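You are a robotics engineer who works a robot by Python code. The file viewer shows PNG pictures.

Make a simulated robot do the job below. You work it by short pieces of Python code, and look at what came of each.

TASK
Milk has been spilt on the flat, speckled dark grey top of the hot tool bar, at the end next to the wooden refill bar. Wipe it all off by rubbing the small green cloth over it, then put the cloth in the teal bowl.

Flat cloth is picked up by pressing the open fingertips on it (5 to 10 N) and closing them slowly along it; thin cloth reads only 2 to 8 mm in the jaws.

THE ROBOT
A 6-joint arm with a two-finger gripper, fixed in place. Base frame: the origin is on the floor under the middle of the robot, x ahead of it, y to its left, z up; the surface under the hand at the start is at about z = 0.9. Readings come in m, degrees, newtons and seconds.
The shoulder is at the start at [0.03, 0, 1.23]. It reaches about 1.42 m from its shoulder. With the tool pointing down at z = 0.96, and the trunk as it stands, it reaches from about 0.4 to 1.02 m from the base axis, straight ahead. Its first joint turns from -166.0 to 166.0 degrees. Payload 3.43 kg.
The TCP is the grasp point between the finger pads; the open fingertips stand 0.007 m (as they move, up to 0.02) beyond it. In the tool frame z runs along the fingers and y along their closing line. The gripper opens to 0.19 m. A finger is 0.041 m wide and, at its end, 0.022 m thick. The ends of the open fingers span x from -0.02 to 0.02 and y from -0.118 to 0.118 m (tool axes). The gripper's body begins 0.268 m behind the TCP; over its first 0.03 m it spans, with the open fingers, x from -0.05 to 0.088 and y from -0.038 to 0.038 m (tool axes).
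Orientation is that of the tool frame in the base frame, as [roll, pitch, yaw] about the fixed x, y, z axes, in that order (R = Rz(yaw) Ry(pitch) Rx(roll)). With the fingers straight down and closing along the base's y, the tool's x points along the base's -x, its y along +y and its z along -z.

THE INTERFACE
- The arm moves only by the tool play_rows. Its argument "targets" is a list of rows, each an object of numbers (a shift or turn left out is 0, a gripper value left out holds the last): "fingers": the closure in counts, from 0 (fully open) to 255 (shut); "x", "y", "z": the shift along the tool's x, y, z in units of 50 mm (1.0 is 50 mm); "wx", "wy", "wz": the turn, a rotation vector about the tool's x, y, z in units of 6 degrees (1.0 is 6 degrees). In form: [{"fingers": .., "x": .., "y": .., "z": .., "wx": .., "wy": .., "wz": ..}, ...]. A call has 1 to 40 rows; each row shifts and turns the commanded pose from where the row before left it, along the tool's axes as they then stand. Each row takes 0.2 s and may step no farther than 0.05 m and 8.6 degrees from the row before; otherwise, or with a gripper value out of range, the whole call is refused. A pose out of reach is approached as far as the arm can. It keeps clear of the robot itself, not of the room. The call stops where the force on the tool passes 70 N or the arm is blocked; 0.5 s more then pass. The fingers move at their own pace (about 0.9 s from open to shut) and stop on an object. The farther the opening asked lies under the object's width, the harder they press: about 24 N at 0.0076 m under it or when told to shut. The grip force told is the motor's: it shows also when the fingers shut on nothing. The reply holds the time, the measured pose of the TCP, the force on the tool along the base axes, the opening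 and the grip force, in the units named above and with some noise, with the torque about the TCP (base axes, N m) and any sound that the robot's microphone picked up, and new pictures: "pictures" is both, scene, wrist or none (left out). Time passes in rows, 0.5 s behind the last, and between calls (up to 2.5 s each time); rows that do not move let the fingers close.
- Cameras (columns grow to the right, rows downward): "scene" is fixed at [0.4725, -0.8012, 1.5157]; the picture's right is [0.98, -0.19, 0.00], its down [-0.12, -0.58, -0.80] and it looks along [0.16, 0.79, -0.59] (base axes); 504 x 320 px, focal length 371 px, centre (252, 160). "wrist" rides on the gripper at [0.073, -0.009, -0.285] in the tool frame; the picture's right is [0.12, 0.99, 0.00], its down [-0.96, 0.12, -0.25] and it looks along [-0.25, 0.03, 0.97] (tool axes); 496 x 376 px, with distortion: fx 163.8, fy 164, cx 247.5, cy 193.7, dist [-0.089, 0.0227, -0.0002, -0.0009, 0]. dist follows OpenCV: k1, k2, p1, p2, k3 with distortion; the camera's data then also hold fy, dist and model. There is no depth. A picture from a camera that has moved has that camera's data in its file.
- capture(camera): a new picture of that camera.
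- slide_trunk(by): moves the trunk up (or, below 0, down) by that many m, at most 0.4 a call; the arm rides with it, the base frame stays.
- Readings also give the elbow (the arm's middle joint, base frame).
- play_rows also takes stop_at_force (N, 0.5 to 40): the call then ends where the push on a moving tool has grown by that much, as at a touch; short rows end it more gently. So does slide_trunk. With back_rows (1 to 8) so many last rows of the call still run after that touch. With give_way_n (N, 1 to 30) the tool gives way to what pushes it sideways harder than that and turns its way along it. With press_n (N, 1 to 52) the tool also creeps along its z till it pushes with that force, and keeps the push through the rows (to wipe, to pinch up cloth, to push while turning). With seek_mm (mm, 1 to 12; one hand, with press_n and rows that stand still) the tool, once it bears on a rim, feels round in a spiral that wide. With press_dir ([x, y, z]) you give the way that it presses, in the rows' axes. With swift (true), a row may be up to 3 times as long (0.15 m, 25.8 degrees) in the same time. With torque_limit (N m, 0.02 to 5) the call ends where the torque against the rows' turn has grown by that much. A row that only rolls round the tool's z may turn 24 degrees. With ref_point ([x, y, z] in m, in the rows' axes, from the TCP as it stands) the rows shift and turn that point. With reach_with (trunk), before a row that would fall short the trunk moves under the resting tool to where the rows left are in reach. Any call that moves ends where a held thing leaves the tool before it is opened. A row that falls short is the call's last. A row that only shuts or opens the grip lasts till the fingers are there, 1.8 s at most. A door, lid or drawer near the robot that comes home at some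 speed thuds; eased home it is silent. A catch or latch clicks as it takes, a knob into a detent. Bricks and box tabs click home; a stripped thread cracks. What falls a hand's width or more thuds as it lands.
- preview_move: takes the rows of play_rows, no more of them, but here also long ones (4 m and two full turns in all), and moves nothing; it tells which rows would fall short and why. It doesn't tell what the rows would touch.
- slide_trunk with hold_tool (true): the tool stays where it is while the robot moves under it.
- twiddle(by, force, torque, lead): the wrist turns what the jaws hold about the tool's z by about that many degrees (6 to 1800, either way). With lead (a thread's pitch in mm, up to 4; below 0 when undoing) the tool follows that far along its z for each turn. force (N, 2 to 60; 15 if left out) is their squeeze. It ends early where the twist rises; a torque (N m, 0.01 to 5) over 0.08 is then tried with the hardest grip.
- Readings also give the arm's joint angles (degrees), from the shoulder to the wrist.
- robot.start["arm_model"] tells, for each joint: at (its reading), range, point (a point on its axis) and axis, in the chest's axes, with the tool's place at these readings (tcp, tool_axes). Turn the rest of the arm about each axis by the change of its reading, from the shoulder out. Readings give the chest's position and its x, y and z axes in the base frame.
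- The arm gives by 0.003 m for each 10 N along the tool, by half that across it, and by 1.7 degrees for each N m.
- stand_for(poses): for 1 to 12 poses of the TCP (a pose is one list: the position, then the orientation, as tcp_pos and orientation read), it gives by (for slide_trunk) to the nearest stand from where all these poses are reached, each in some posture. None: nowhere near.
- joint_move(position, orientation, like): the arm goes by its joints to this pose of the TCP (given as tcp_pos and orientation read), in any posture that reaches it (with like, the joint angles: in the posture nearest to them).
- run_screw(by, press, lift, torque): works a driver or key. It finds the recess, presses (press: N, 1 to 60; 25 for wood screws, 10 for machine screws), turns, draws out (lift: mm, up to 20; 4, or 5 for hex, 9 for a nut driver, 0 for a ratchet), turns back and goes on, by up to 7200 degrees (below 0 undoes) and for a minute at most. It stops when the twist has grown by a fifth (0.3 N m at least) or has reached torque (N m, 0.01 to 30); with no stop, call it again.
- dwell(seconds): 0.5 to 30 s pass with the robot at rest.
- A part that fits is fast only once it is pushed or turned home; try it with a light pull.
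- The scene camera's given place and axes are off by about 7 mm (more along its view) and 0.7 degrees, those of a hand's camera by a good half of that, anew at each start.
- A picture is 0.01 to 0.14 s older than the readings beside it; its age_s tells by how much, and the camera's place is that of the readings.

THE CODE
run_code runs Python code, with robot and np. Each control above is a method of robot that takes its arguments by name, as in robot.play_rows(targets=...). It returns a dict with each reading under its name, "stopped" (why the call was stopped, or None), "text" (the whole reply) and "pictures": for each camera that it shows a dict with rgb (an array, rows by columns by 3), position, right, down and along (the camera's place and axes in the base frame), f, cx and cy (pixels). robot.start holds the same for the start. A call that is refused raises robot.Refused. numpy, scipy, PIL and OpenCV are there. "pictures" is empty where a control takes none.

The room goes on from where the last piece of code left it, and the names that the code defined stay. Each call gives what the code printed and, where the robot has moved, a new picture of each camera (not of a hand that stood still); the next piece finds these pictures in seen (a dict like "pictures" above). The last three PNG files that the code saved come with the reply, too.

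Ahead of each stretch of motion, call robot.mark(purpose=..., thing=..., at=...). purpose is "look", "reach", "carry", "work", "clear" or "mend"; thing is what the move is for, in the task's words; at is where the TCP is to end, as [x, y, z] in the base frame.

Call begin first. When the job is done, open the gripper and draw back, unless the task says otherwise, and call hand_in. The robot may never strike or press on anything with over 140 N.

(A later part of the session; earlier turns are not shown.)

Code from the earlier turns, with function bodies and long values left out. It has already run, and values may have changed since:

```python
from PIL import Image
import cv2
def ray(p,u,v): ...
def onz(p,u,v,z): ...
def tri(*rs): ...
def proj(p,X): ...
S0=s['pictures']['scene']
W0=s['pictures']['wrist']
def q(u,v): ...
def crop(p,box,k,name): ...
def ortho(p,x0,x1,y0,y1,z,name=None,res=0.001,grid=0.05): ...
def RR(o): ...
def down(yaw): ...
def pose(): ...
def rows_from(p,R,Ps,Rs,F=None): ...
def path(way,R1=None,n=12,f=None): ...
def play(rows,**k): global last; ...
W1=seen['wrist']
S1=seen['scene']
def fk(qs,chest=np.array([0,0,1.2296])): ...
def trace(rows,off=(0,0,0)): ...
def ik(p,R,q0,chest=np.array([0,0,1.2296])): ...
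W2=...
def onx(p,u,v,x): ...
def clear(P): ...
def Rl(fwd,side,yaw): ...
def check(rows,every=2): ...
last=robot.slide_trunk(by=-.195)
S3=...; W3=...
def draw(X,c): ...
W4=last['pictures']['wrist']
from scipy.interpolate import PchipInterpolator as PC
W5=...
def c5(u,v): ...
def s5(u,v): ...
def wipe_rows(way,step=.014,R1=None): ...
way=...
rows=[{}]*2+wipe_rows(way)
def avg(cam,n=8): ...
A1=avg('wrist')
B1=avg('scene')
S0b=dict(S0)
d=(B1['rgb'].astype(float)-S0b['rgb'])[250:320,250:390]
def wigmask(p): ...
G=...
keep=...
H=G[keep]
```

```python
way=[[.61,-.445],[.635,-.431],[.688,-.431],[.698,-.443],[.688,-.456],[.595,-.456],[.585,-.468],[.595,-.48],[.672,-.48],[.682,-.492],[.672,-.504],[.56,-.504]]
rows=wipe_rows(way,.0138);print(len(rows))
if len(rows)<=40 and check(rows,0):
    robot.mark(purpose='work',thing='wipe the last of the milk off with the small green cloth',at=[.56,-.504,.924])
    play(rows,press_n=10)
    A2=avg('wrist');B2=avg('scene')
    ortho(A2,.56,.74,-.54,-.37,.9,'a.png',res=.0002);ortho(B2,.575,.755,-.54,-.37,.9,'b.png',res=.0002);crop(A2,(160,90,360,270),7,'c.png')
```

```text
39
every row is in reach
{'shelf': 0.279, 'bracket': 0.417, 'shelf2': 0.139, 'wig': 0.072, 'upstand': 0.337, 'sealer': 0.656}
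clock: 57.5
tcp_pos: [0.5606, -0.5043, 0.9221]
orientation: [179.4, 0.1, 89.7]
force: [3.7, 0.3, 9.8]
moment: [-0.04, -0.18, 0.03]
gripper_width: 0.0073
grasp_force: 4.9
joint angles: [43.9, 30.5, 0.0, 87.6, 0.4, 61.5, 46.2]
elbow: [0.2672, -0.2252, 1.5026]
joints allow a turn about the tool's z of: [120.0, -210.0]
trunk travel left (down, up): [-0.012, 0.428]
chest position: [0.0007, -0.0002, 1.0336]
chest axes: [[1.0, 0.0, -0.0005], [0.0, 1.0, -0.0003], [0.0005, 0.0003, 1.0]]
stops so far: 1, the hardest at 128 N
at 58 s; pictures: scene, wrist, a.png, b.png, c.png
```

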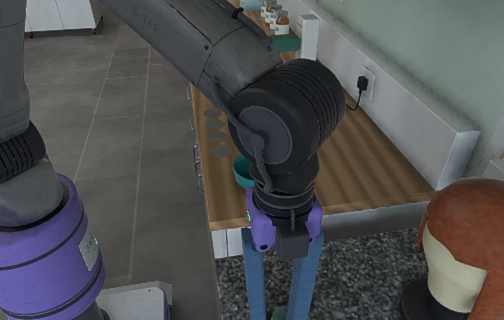

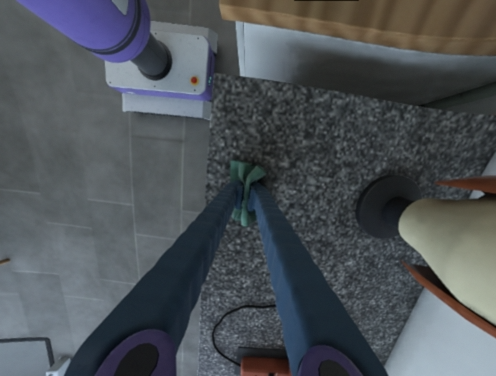

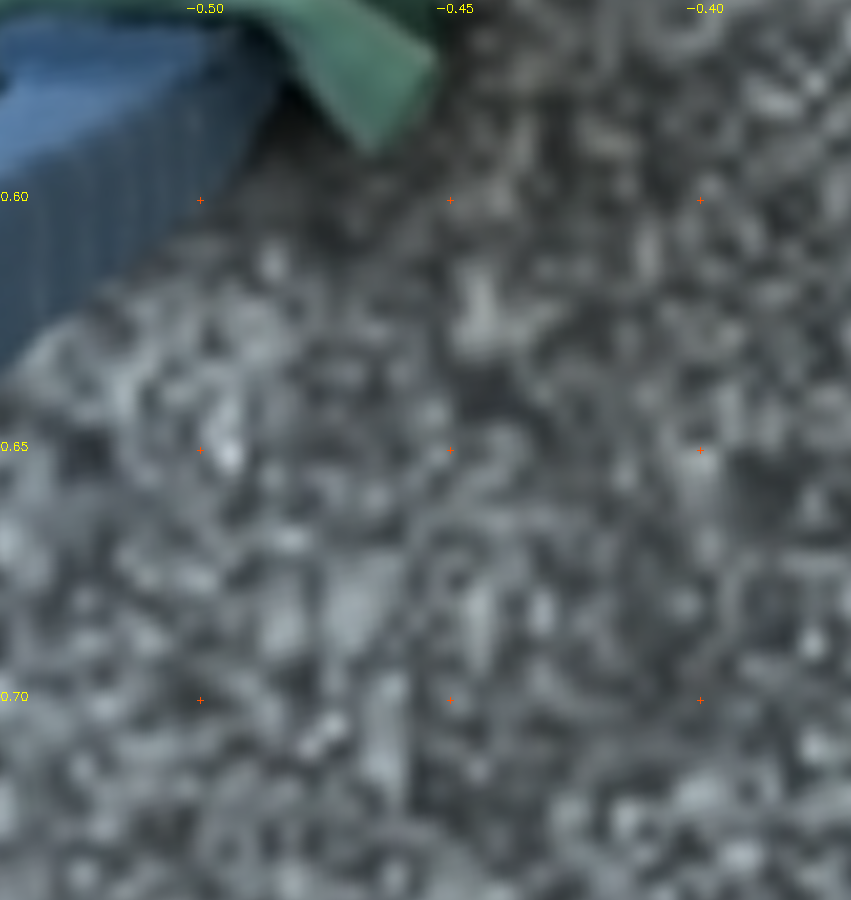

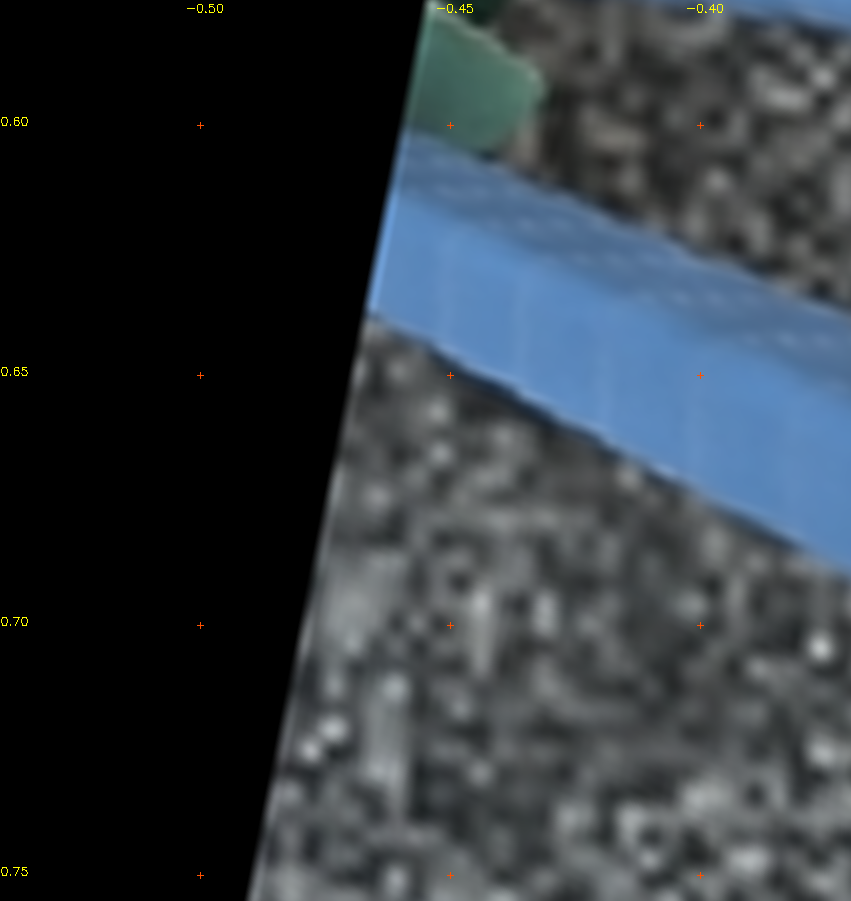

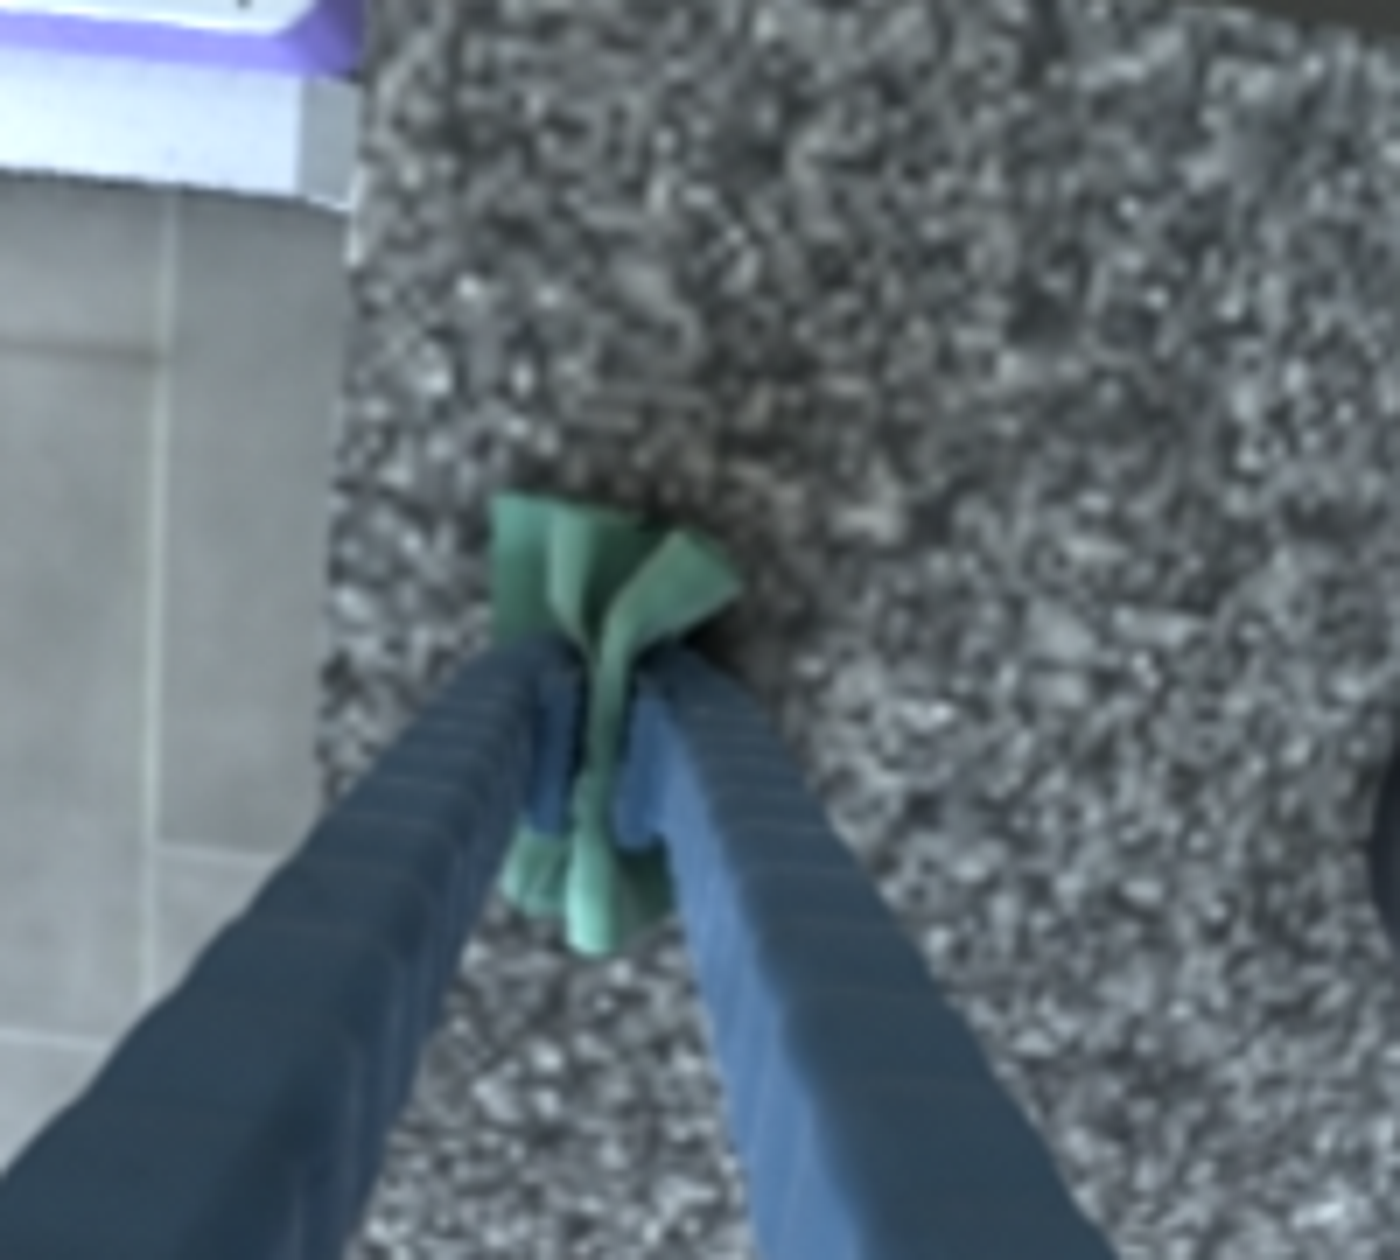

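```python
A2=avg('wrist',20);B2=avg('scene',20)
def chroma(p,dx=0):
    o=ortho(p,.57+dx,.72+dx,-.53,-.38,.9,res=.00025).astype(float);c=o[...,2]-o[...,0]*np.median(o[300:,300:,2]/(o[300:,300:,0]+1e-3))
    return np.clip(70+c*8,0,255).astype(np.uint8)
Image.fromarray(np.vstack([np.hstack([chroma(A1),chroma(A2)]),np.hstack([chroma(B1,.015),chroma(B2,.015)])])).save('a.png')
# bowl rim
for nm,p_,pts in[('W0',W0,[(498,378),(621,380),(559,313),(520,430),(600,428),(515,333),(604,333)]),('W1',W1,[(490,380),(624,385),(555,313),(510,432),(606,435),(510,333),(603,334)]),('W3',W3,[(100,411),(250,440),(342,560),(290,675),(140,715),(0,697),(0,424)]),('W4',W4,[(44*3,183*3),(72*3,150*3),(127*3,183*3),(95*3,225*3),(56*3,208*3),(110*3,160*3)]),('S0',S0,[(699,495),(857,492),(778,448),(778,543),(722,463),(835,528)])]:
    for z in(.955,.965):
        X=np.array([onz(p_,*q(*a),z)[:2] for a in pts]);c=np.linalg.lstsq(np.c_[2*X,np.ones(len(X))],(X**2).sum(1),rcond=None)[0];print(nm,z,c[:2],np.sqrt(c[2]+c[:2]@c[:2]).round(4))
```

```text
W0 0.955 [ 0.6229 -0.0813] 0.065
W0 0.965 [ 0.624  -0.0775] 0.0638
W1 0.955 [ 0.6229 -0.081 ] 0.0651
W1 0.965 [ 0.6248 -0.0777] 0.0638
W3 0.955 [ 0.6205 -0.082 ] 0.064
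W3 0.965 [ 0.6247 -0.0813] 0.0618
W4 0.955 [ 0.6307 -0.0782] 0.0704
W4 0.965 [ 0.6411 -0.0746] 0.0676
S0 0.955 [ 0.6342 -0.0765] 0.0654
S0 0.965 [ 0.6314 -0.0894] 0.0642
at 58 s; pictures: a.png
```

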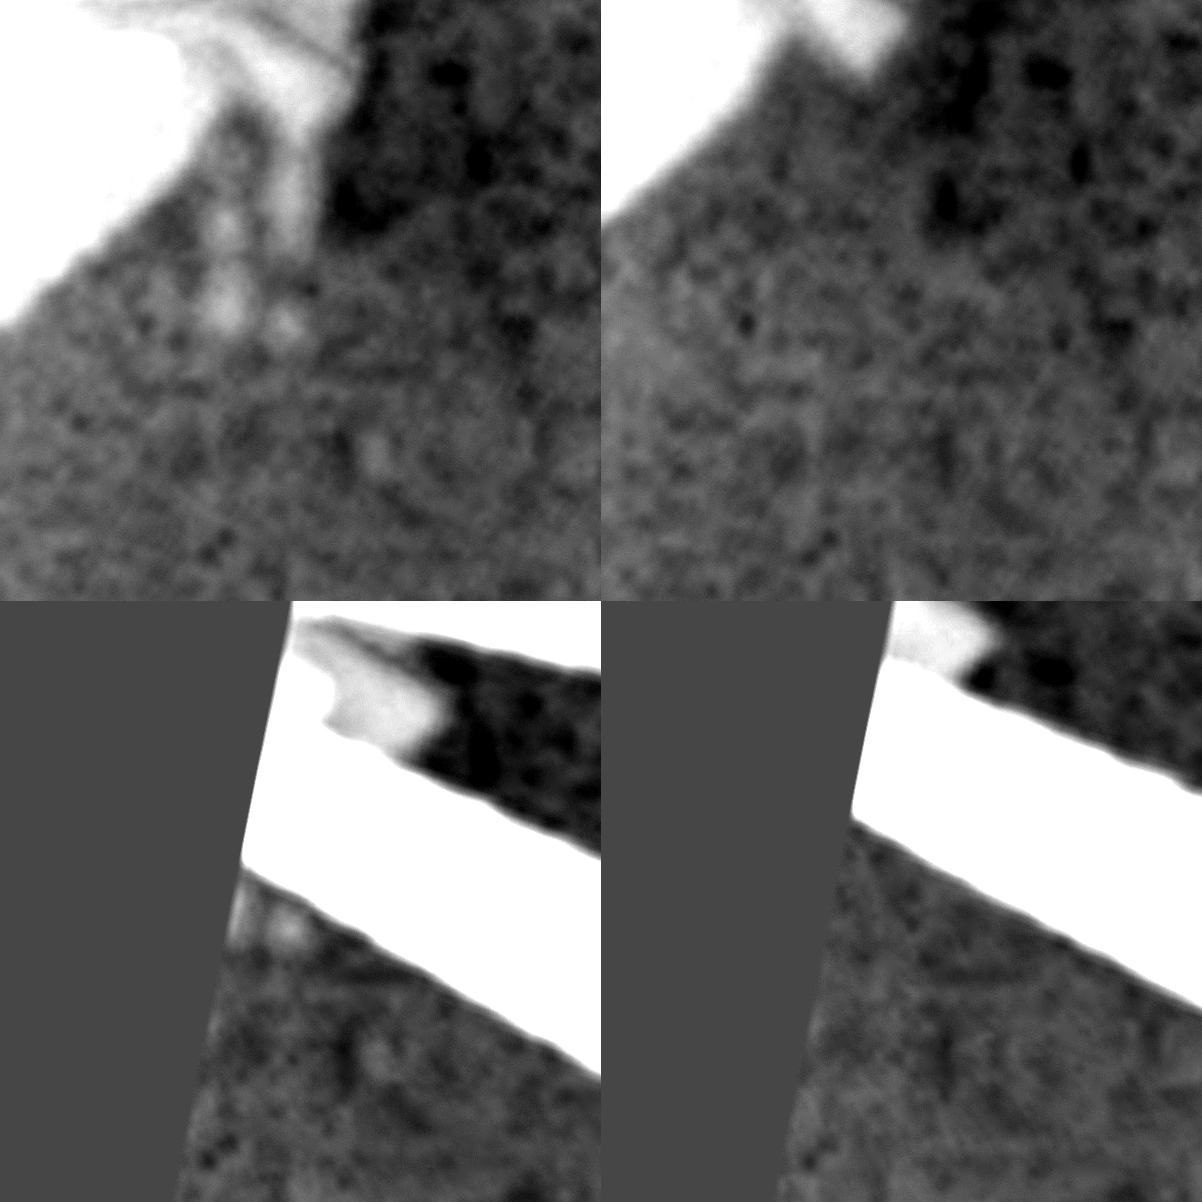

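```python
p,R=pose()
key=np.array([[0,*p],[.14,.563,-.492,.985],[.34,.577,-.42,1.045],[.65,.603,-.25,1.072],[.88,.62,-.125,1.072],[1,.625,-.081,1.062]])
sp=PC(key[:,0],key[:,1:]);n=20;t=np.arange(1,n+1)/n;K=sp(3*t**2-2*t**3)
rows=rows_from(p-[0,0,.003],down(90),K,[down(90)]*n)
if check(rows,0):
    robot.mark(purpose='carry',thing='small green cloth to the teal bowl',at=[.625,-.081,1.062])
    play(rows,pictures='both')
    crop(last['pictures']['scene'],(200,80,330,210),8,'a.png');crop(last['pictures']['wrist'],(190,130,310,250),8,'b.png')
    B3=avg('scene',12);crop(B3,(240,250,380,320),10,'c.png')
```

```text
every row is in reach
{'shelf': 0.203, 'bracket': 0.254, 'shelf2': 0.205, 'wig': 0.188, 'upstand': 0.409, 'sealer': 0.364}
clock: 61.9
tcp_pos: [0.6241, -0.0816, 1.0637]
orientation: [179.9, -0.5, 89.8]
force: [-0.3, -0.2, 0.1]
moment: [-0.04, 0.05, 0.01]
gripper_width: 0.0063
grasp_force: 3.9
joint angles: [8.2, 13.6, 0.0, 95.5, 0.5, 70.9, 81.9]
elbow: [0.2059, -0.0257, 1.5793]
joints allow a turn about the tool's z of: [90.0, -250.0]
trunk travel left (down, up): [-0.012, 0.428]
chest position: [0.0009, -0.0003, 1.0336]
chest axes: [[1.0, 0.0, -0.0008], [0.0, 1.0, -0.0001], [0.0008, 0.0001, 1.0]]
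stops so far: 1, the hardest at 128 N
at 63 s; pictures: scene, wrist, a.png, b.png, c.png
```

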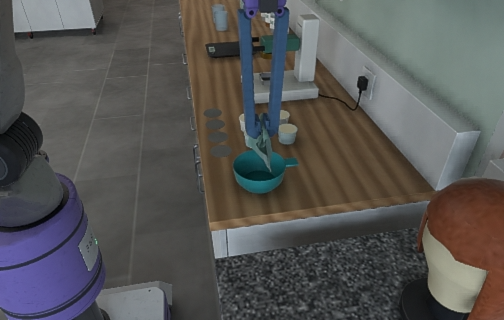

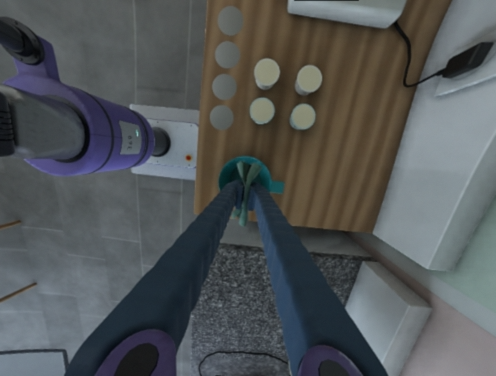

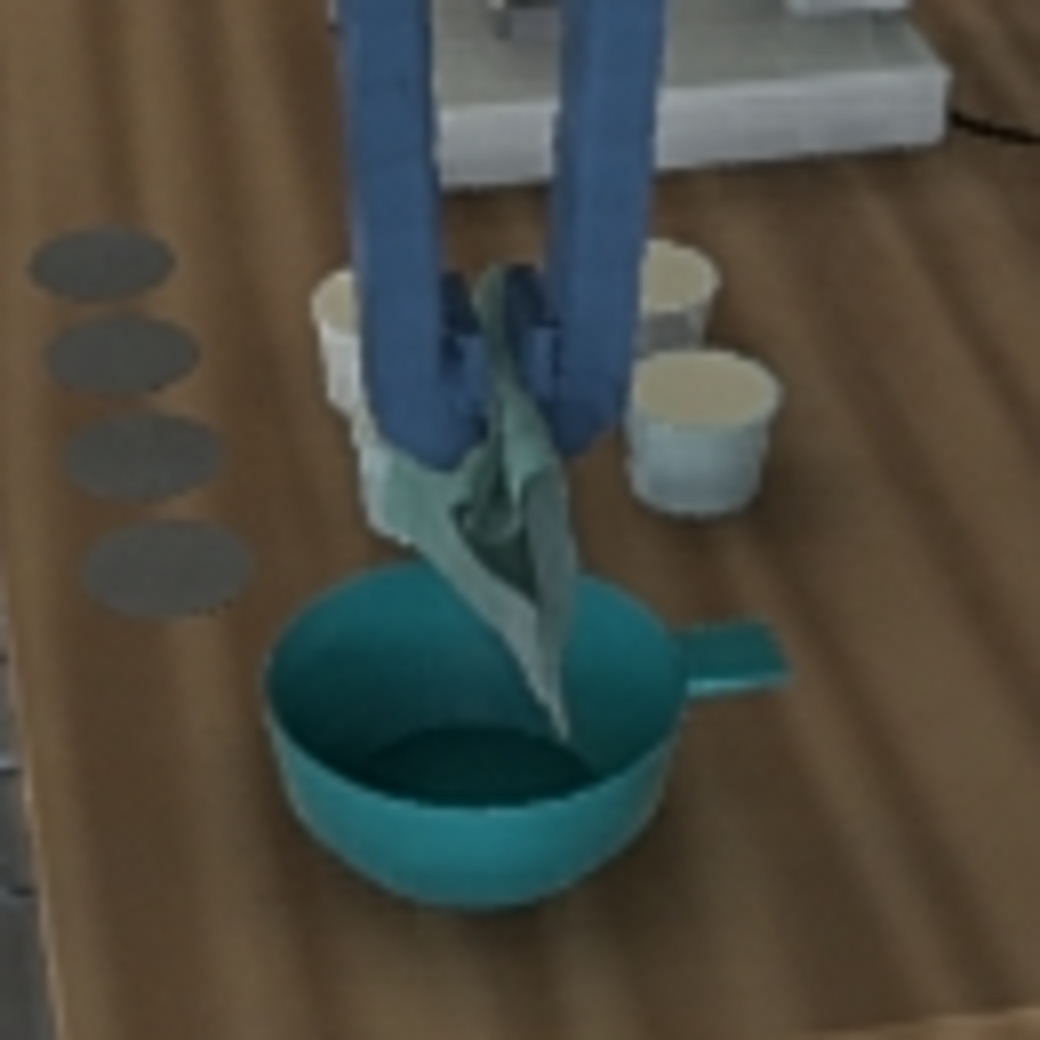

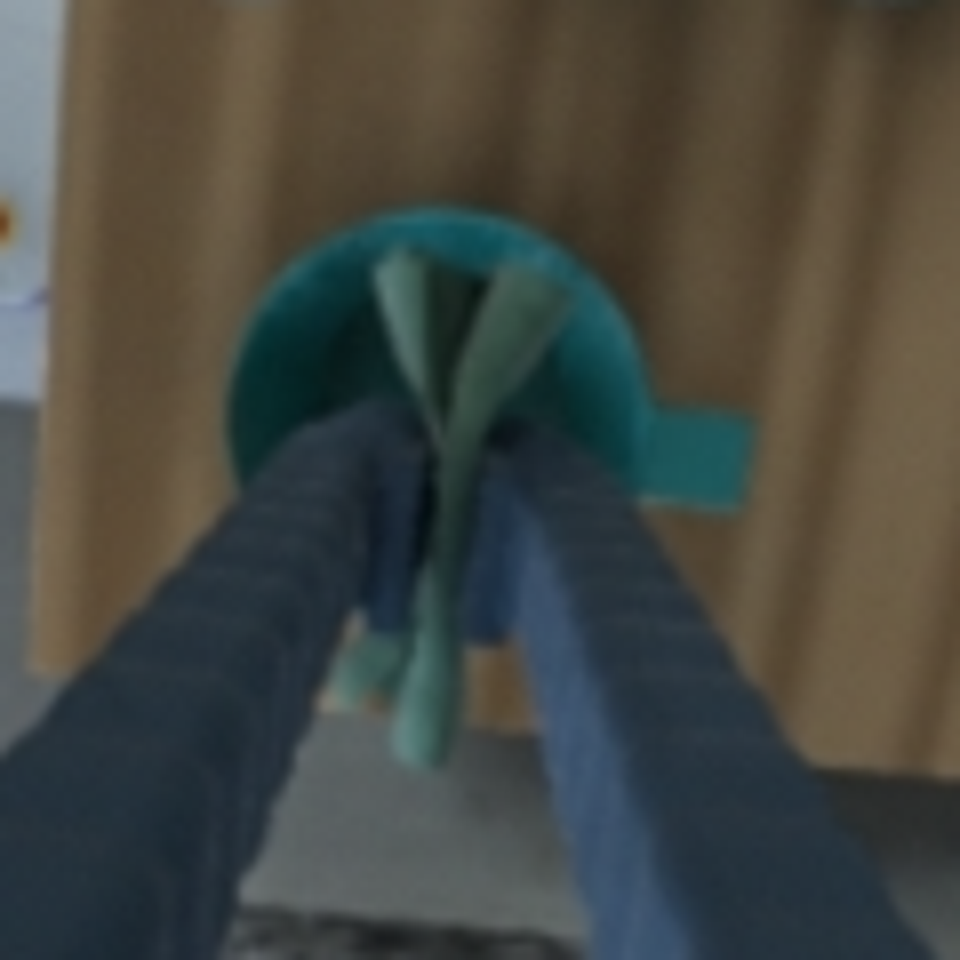

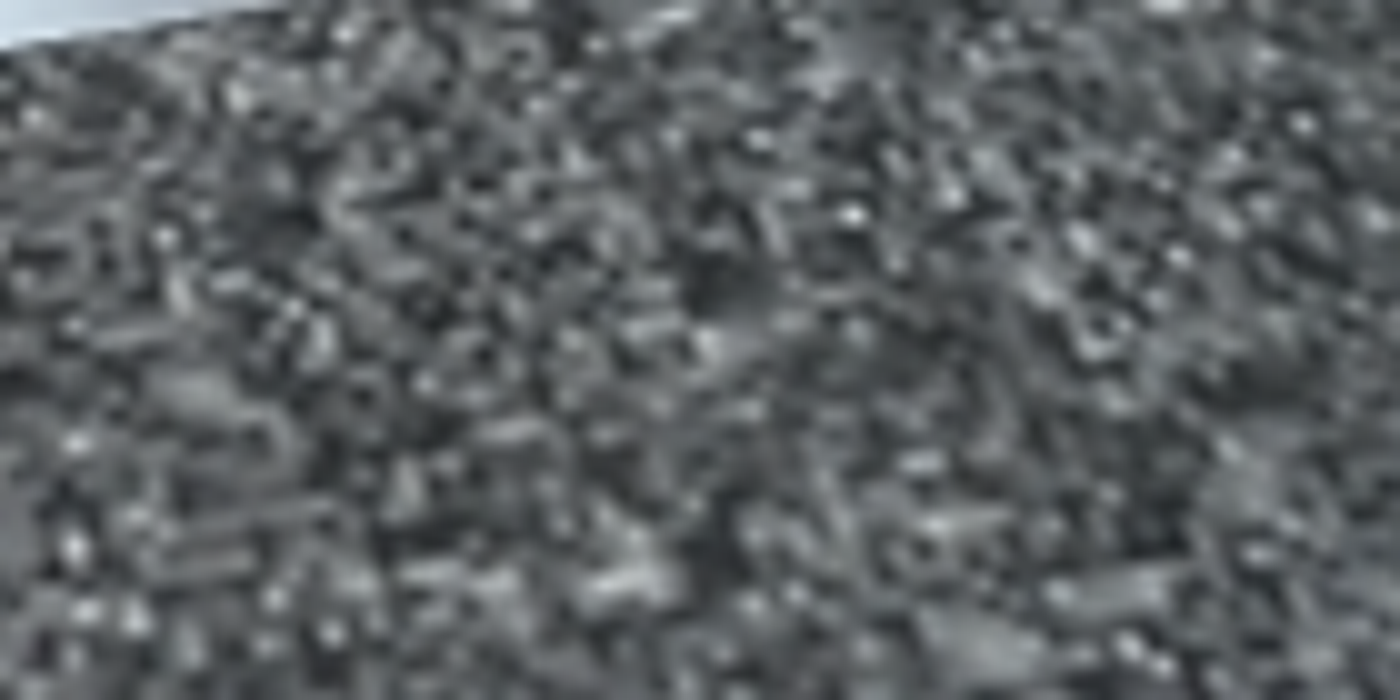

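```python
W6=last['pictures']['wrist'];S6=last['pictures']['scene']
def s8(u,v):return (200+(u+.5)/8-.5,80+(v+.5)/8-.5)
def w8(u,v):return (190+(u+.5)/8-.5,130+(v+.5)/8-.5)
off=np.array(s8(497,385))-proj(S6,np.array(last['tcp_pos']))[0];print('px offset',off)
for nm,a in[('near low',(565,738)),('far low',(380,535)),('near fold top',(545,470)),('far fold top',(497,268))]:
    o,d=ray(S6,*(np.array(s8(*a))-[off[0],0]));print(nm,[o+d*(y-o[1])/d[1] for y in(-.15,-.14,-.13,-.03,-.02)])
for a in[(400,248),(565,285),(420,768),(350,705)]:print([onz(W6,*w8(*a),z) for z in(1.065,1.045)])
X=np.array([onz(W6,*w8(*a),.957)[:2] for a in[(225,420),(280,275),(430,205),(580,270),(648,400),(238,490)]]);c=np.linalg.lstsq(np.c_[2*X,np.ones(len(X))],(X**2).sum(1),rcond=None)[0];print(c[:2],np.sqrt(c[2]+c[:2]@c[:2]))
```

```text
px offset [ 5.9143 -0.6679]
near low [array([ 0.6303, -0.15  ,  0.9874]), array([ 0.6327, -0.14  ,  0.9793]), array([ 0.6352, -0.13  ,  0.9712]), array([ 0.6594, -0.03  ,  0.8901]), array([ 0.6618, -0.02  ,  0.882 ])]
far low [array([ 0.5778, -0.15  ,  1.0649]), array([ 0.5794, -0.14  ,  1.058 ]), array([ 0.581 , -0.13  ,  1.0511]), array([ 0.5972, -0.03  ,  0.9819]), array([ 0.5988, -0.02  ,  0.975 ])]
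near fold top [array([ 0.623, -0.15 ,  1.08 ]), array([ 0.6253, -0.14  ,  1.0734]), array([ 0.6276, -0.13  ,  1.0667]), array([ 0.6507, -0.03  ,  0.9998]), array([ 0.653 , -0.02  ,  0.9931])]
far fold top [array([ 0.6094, -0.15  ,  1.1431]), array([ 0.6115, -0.14  ,  1.1374]), array([ 0.6136, -0.13  ,  1.1317]), array([ 0.6347, -0.03  ,  1.0744]), array([ 0.6368, -0.02  ,  1.0687])]
[array([ 0.6036, -0.0247,  1.065 ]), array([ 0.6028, -0.0256,  1.045 ])]
[array([ 0.6395, -0.0284,  1.065 ]), array([ 0.6412, -0.0295,  1.045 ])]
[array([ 0.6206, -0.1429,  1.065 ]), array([ 0.621 , -0.1522,  1.045 ])]
[array([ 0.6029, -0.129 ,  1.065 ]), array([ 0.602 , -0.1373,  1.045 ])]
[ 0.6153 -0.0804] 0.06398079601400454
at 63 s; pictures: none, as the robot has not moved
```

```python
p,R=pose()
key=np.array([[0,*p,0],[.25,.627,-.093,1.053,15],[.48,.630,-.114,1.02,17],[.74,.625,-.087,.977,7],[1,.622,-.081,.943,0]])
sp=PC(key[:,0],key[:,1:]);n=17;t=np.arange(1,n+1)/n;K=sp(.5*t+.5*(3*t**2-2*t**3))
rows=rows_from(p,R,K[:,:3],[Rl(0,a,90) for a in K[:,3]])
if check(rows,0):
    robot.mark(purpose='carry',thing='small green cloth into the teal bowl',at=[.622,-.081,.943])
    play(rows,pictures='both')
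    crop(last['pictures']['scene'],(200,100,330,210),8,'a.png');crop(last['pictures']['wrist'],(190,130,310,250),8,'b.png')
```

```text
every row is in reach
{'shelf': 0.197, 'bracket': 0.253, 'shelf2': 0.179, 'wig': 0.25, 'upstand': 0.405, 'sealer': 0.364}
clock: 67.4
tcp_pos: [0.6221, -0.0832, 0.9441]
orientation: [-179.9, 0.1, 90.1]
force: [0.5, -1.1, -0.1]
moment: [0.02, -0.03, 0.05]
gripper_width: 0.0063
grasp_force: 3.9
joint angles: [7.9, 17.7, 0.0, 106.5, 0.0, 55.8, 82.0]
elbow: [0.2442, -0.028, 1.564]
joints allow a turn about the tool's z of: [90.0, -250.0]
trunk travel left (down, up): [-0.012, 0.428]
chest position: [0.0007, -0.0005, 1.0336]
chest axes: [[1.0, 0.0, -0.0006], [0.0, 1.0, 0.0001], [0.0006, -0.0001, 1.0]]
stops so far: 1, the hardest at 128 N
at 67 s; pictures: scene, wrist, a.png, b.png
```

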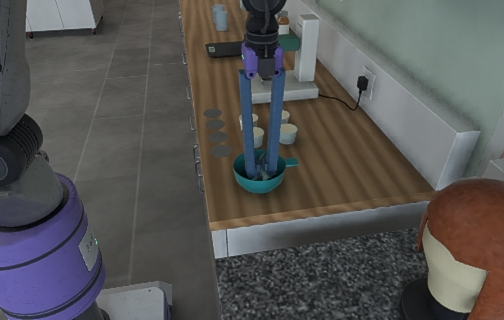

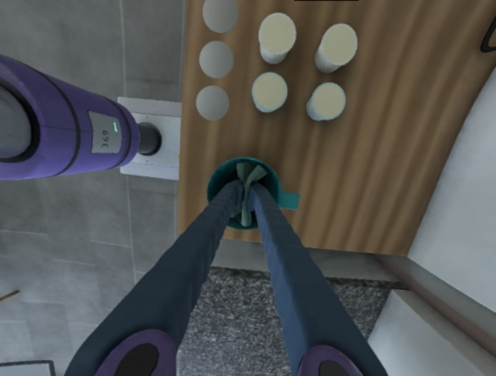

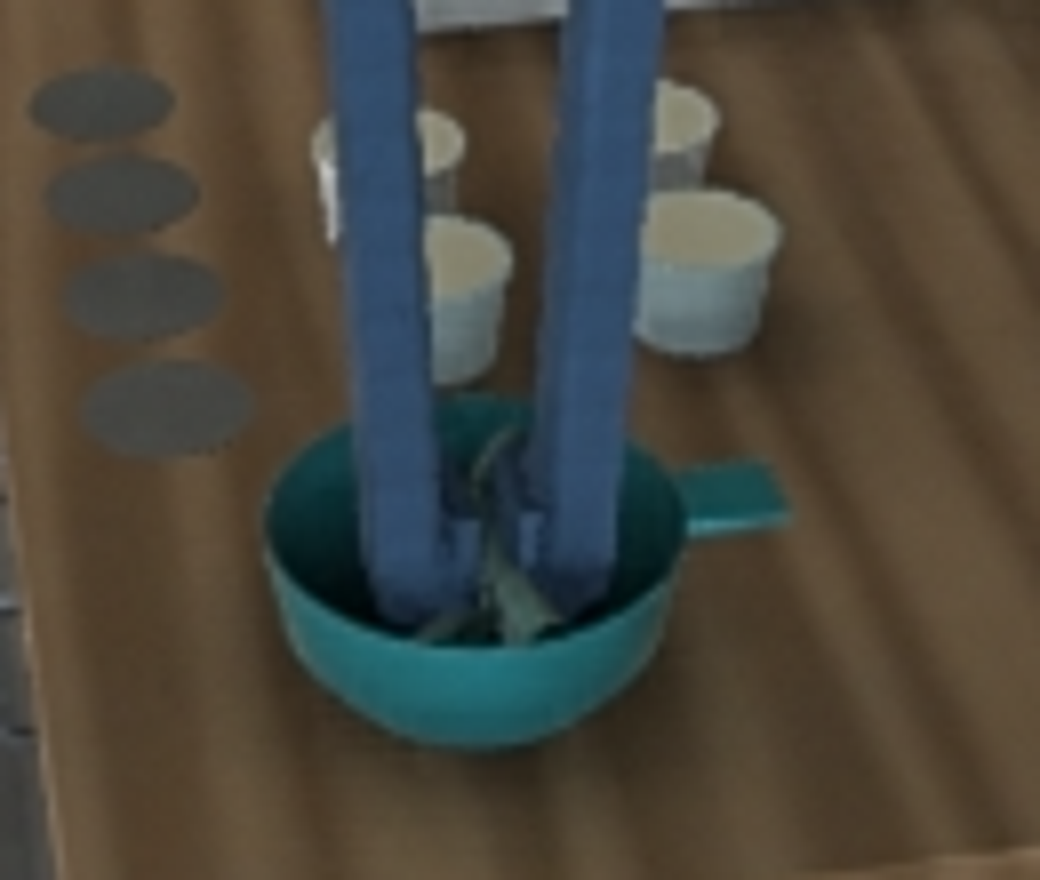

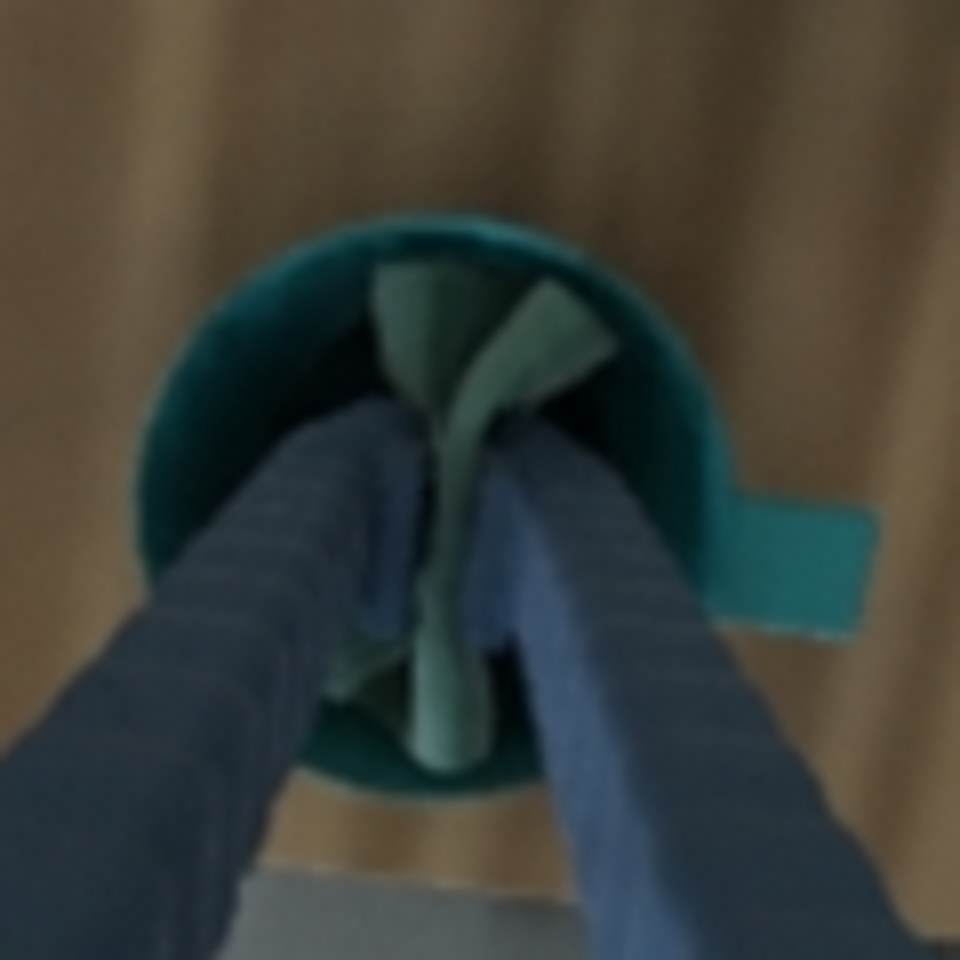

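```python
p,R=pose();n=12;t=np.arange(1,n+1)/n;u=3*t**2-2*t**3
Ps=p+np.outer(u,[0,0,.18])+np.outer(u**3,[-.02,0,0])
F=[round(float(np.interp(z,[.95,.995,1.11],[210,200,0]))) for z in Ps[:,2]]
rows=[{'fingers':210},{}]+rows_from(p,R,Ps,[R]*n,F)
if check(rows,0):
    robot.mark(purpose='clear',thing='small green cloth in the teal bowl',at=[float(a) for a in Ps[-1]])
    play(rows,pictures='both')
    A4=avg('wrist');B4=avg('scene')
    crop(B4,(200,100,330,210),8,'a.png');crop(A4,(190,130,310,330),6,'b.png')
    Image.fromarray(np.clip(128+2*(B4['rgb'].astype(float)-S0b['rgb']),0,255).astype(np.uint8)).resize((1512,960)).save('c.png')
```

```text
every row is in reach
{'shelf': 0.205, 'bracket': 0.254, 'shelf2': 0.274, 'wig': 0.35, 'upstand': 0.413, 'sealer': 0.366}
clock: 71.2
tcp_pos: [0.6017, -0.0813, 1.1238]
orientation: [-179.7, 0.5, 90.1]
force: [-0.2, 0.7, 0.0]
moment: [0.01, -0.04, 0.03]
gripper_width: 0.19
grasp_force: 0.0
joint angles: [7.9, 10.6, 0.0, 91.6, -0.4, 78.0, 82.1]
elbow: [0.1783, -0.0222, 1.5868]
joints allow a turn about the tool's z of: [90.0, -250.0]
trunk travel left (down, up): [-0.012, 0.428]
chest position: [0.0008, -0.0004, 1.0336]
chest axes: [[1.0, 0.0, -0.0006], [0.0, 1.0, 0.0], [0.0006, 0.0, 1.0]]
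stops so far: 1, the hardest at 128 N
at 71 s; pictures: scene, wrist, a.png, b.png, c.png
```

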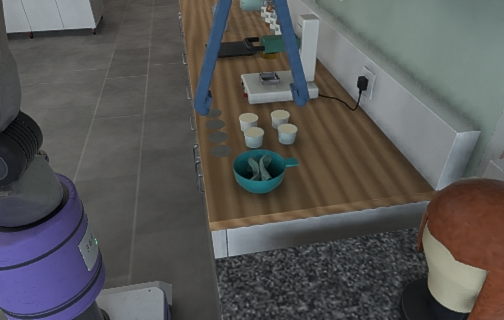

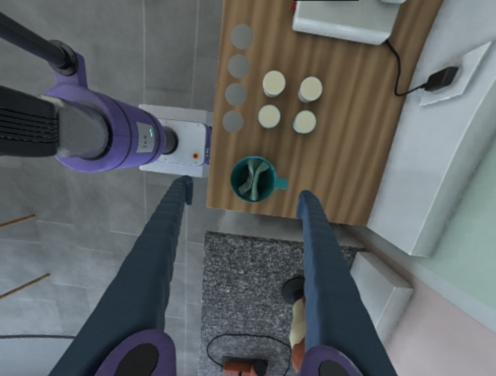

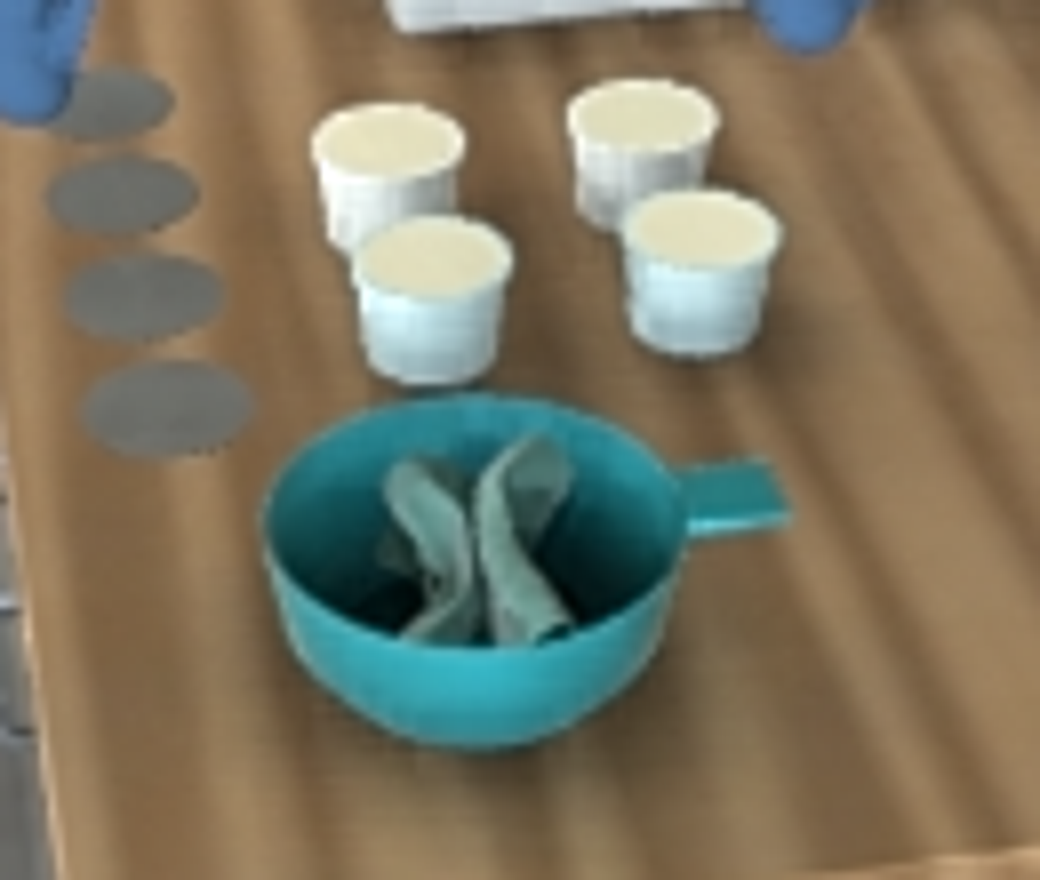

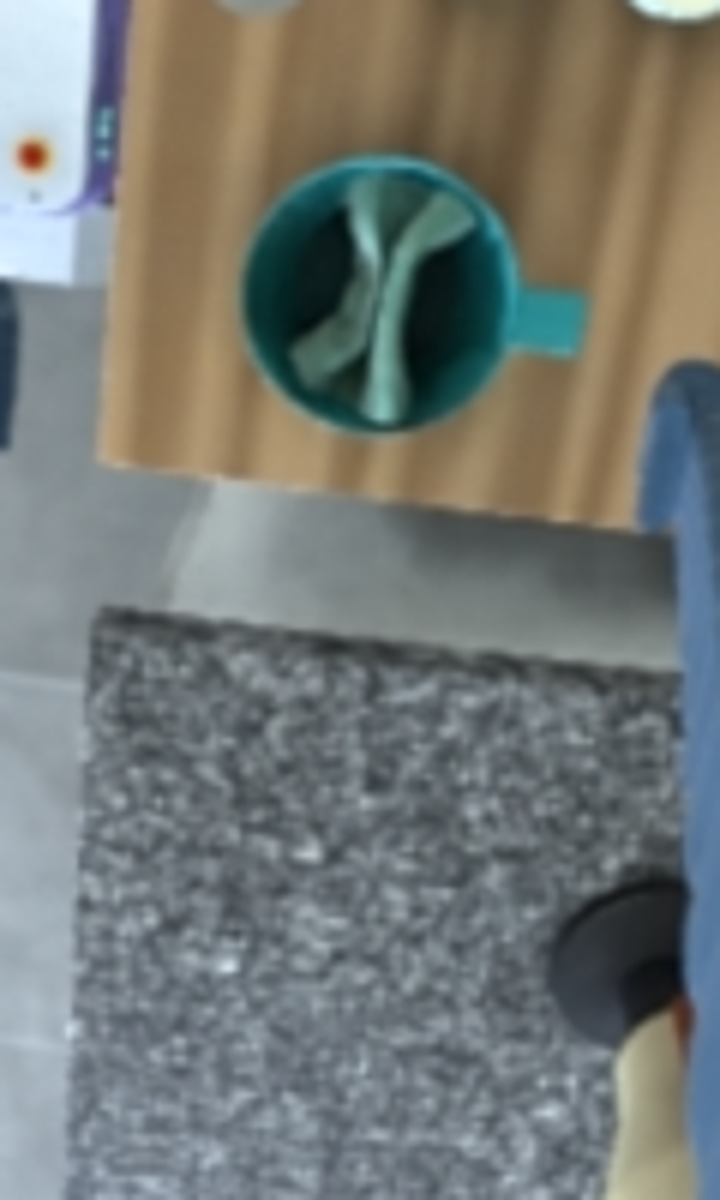

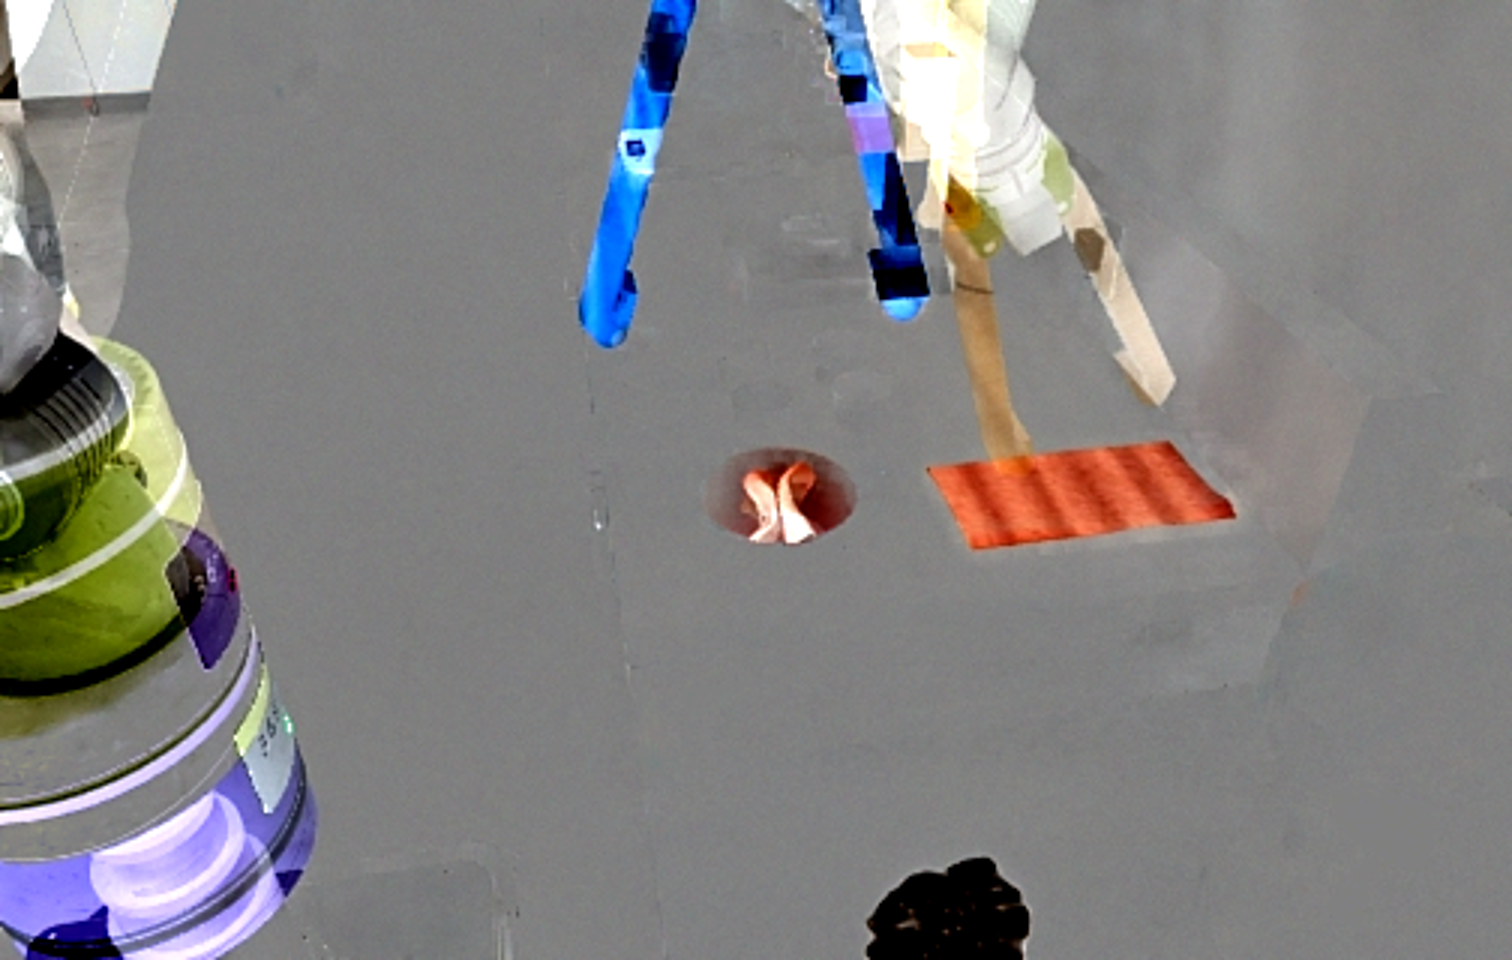

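Request:
hand_in()

```text
Handed in.
```

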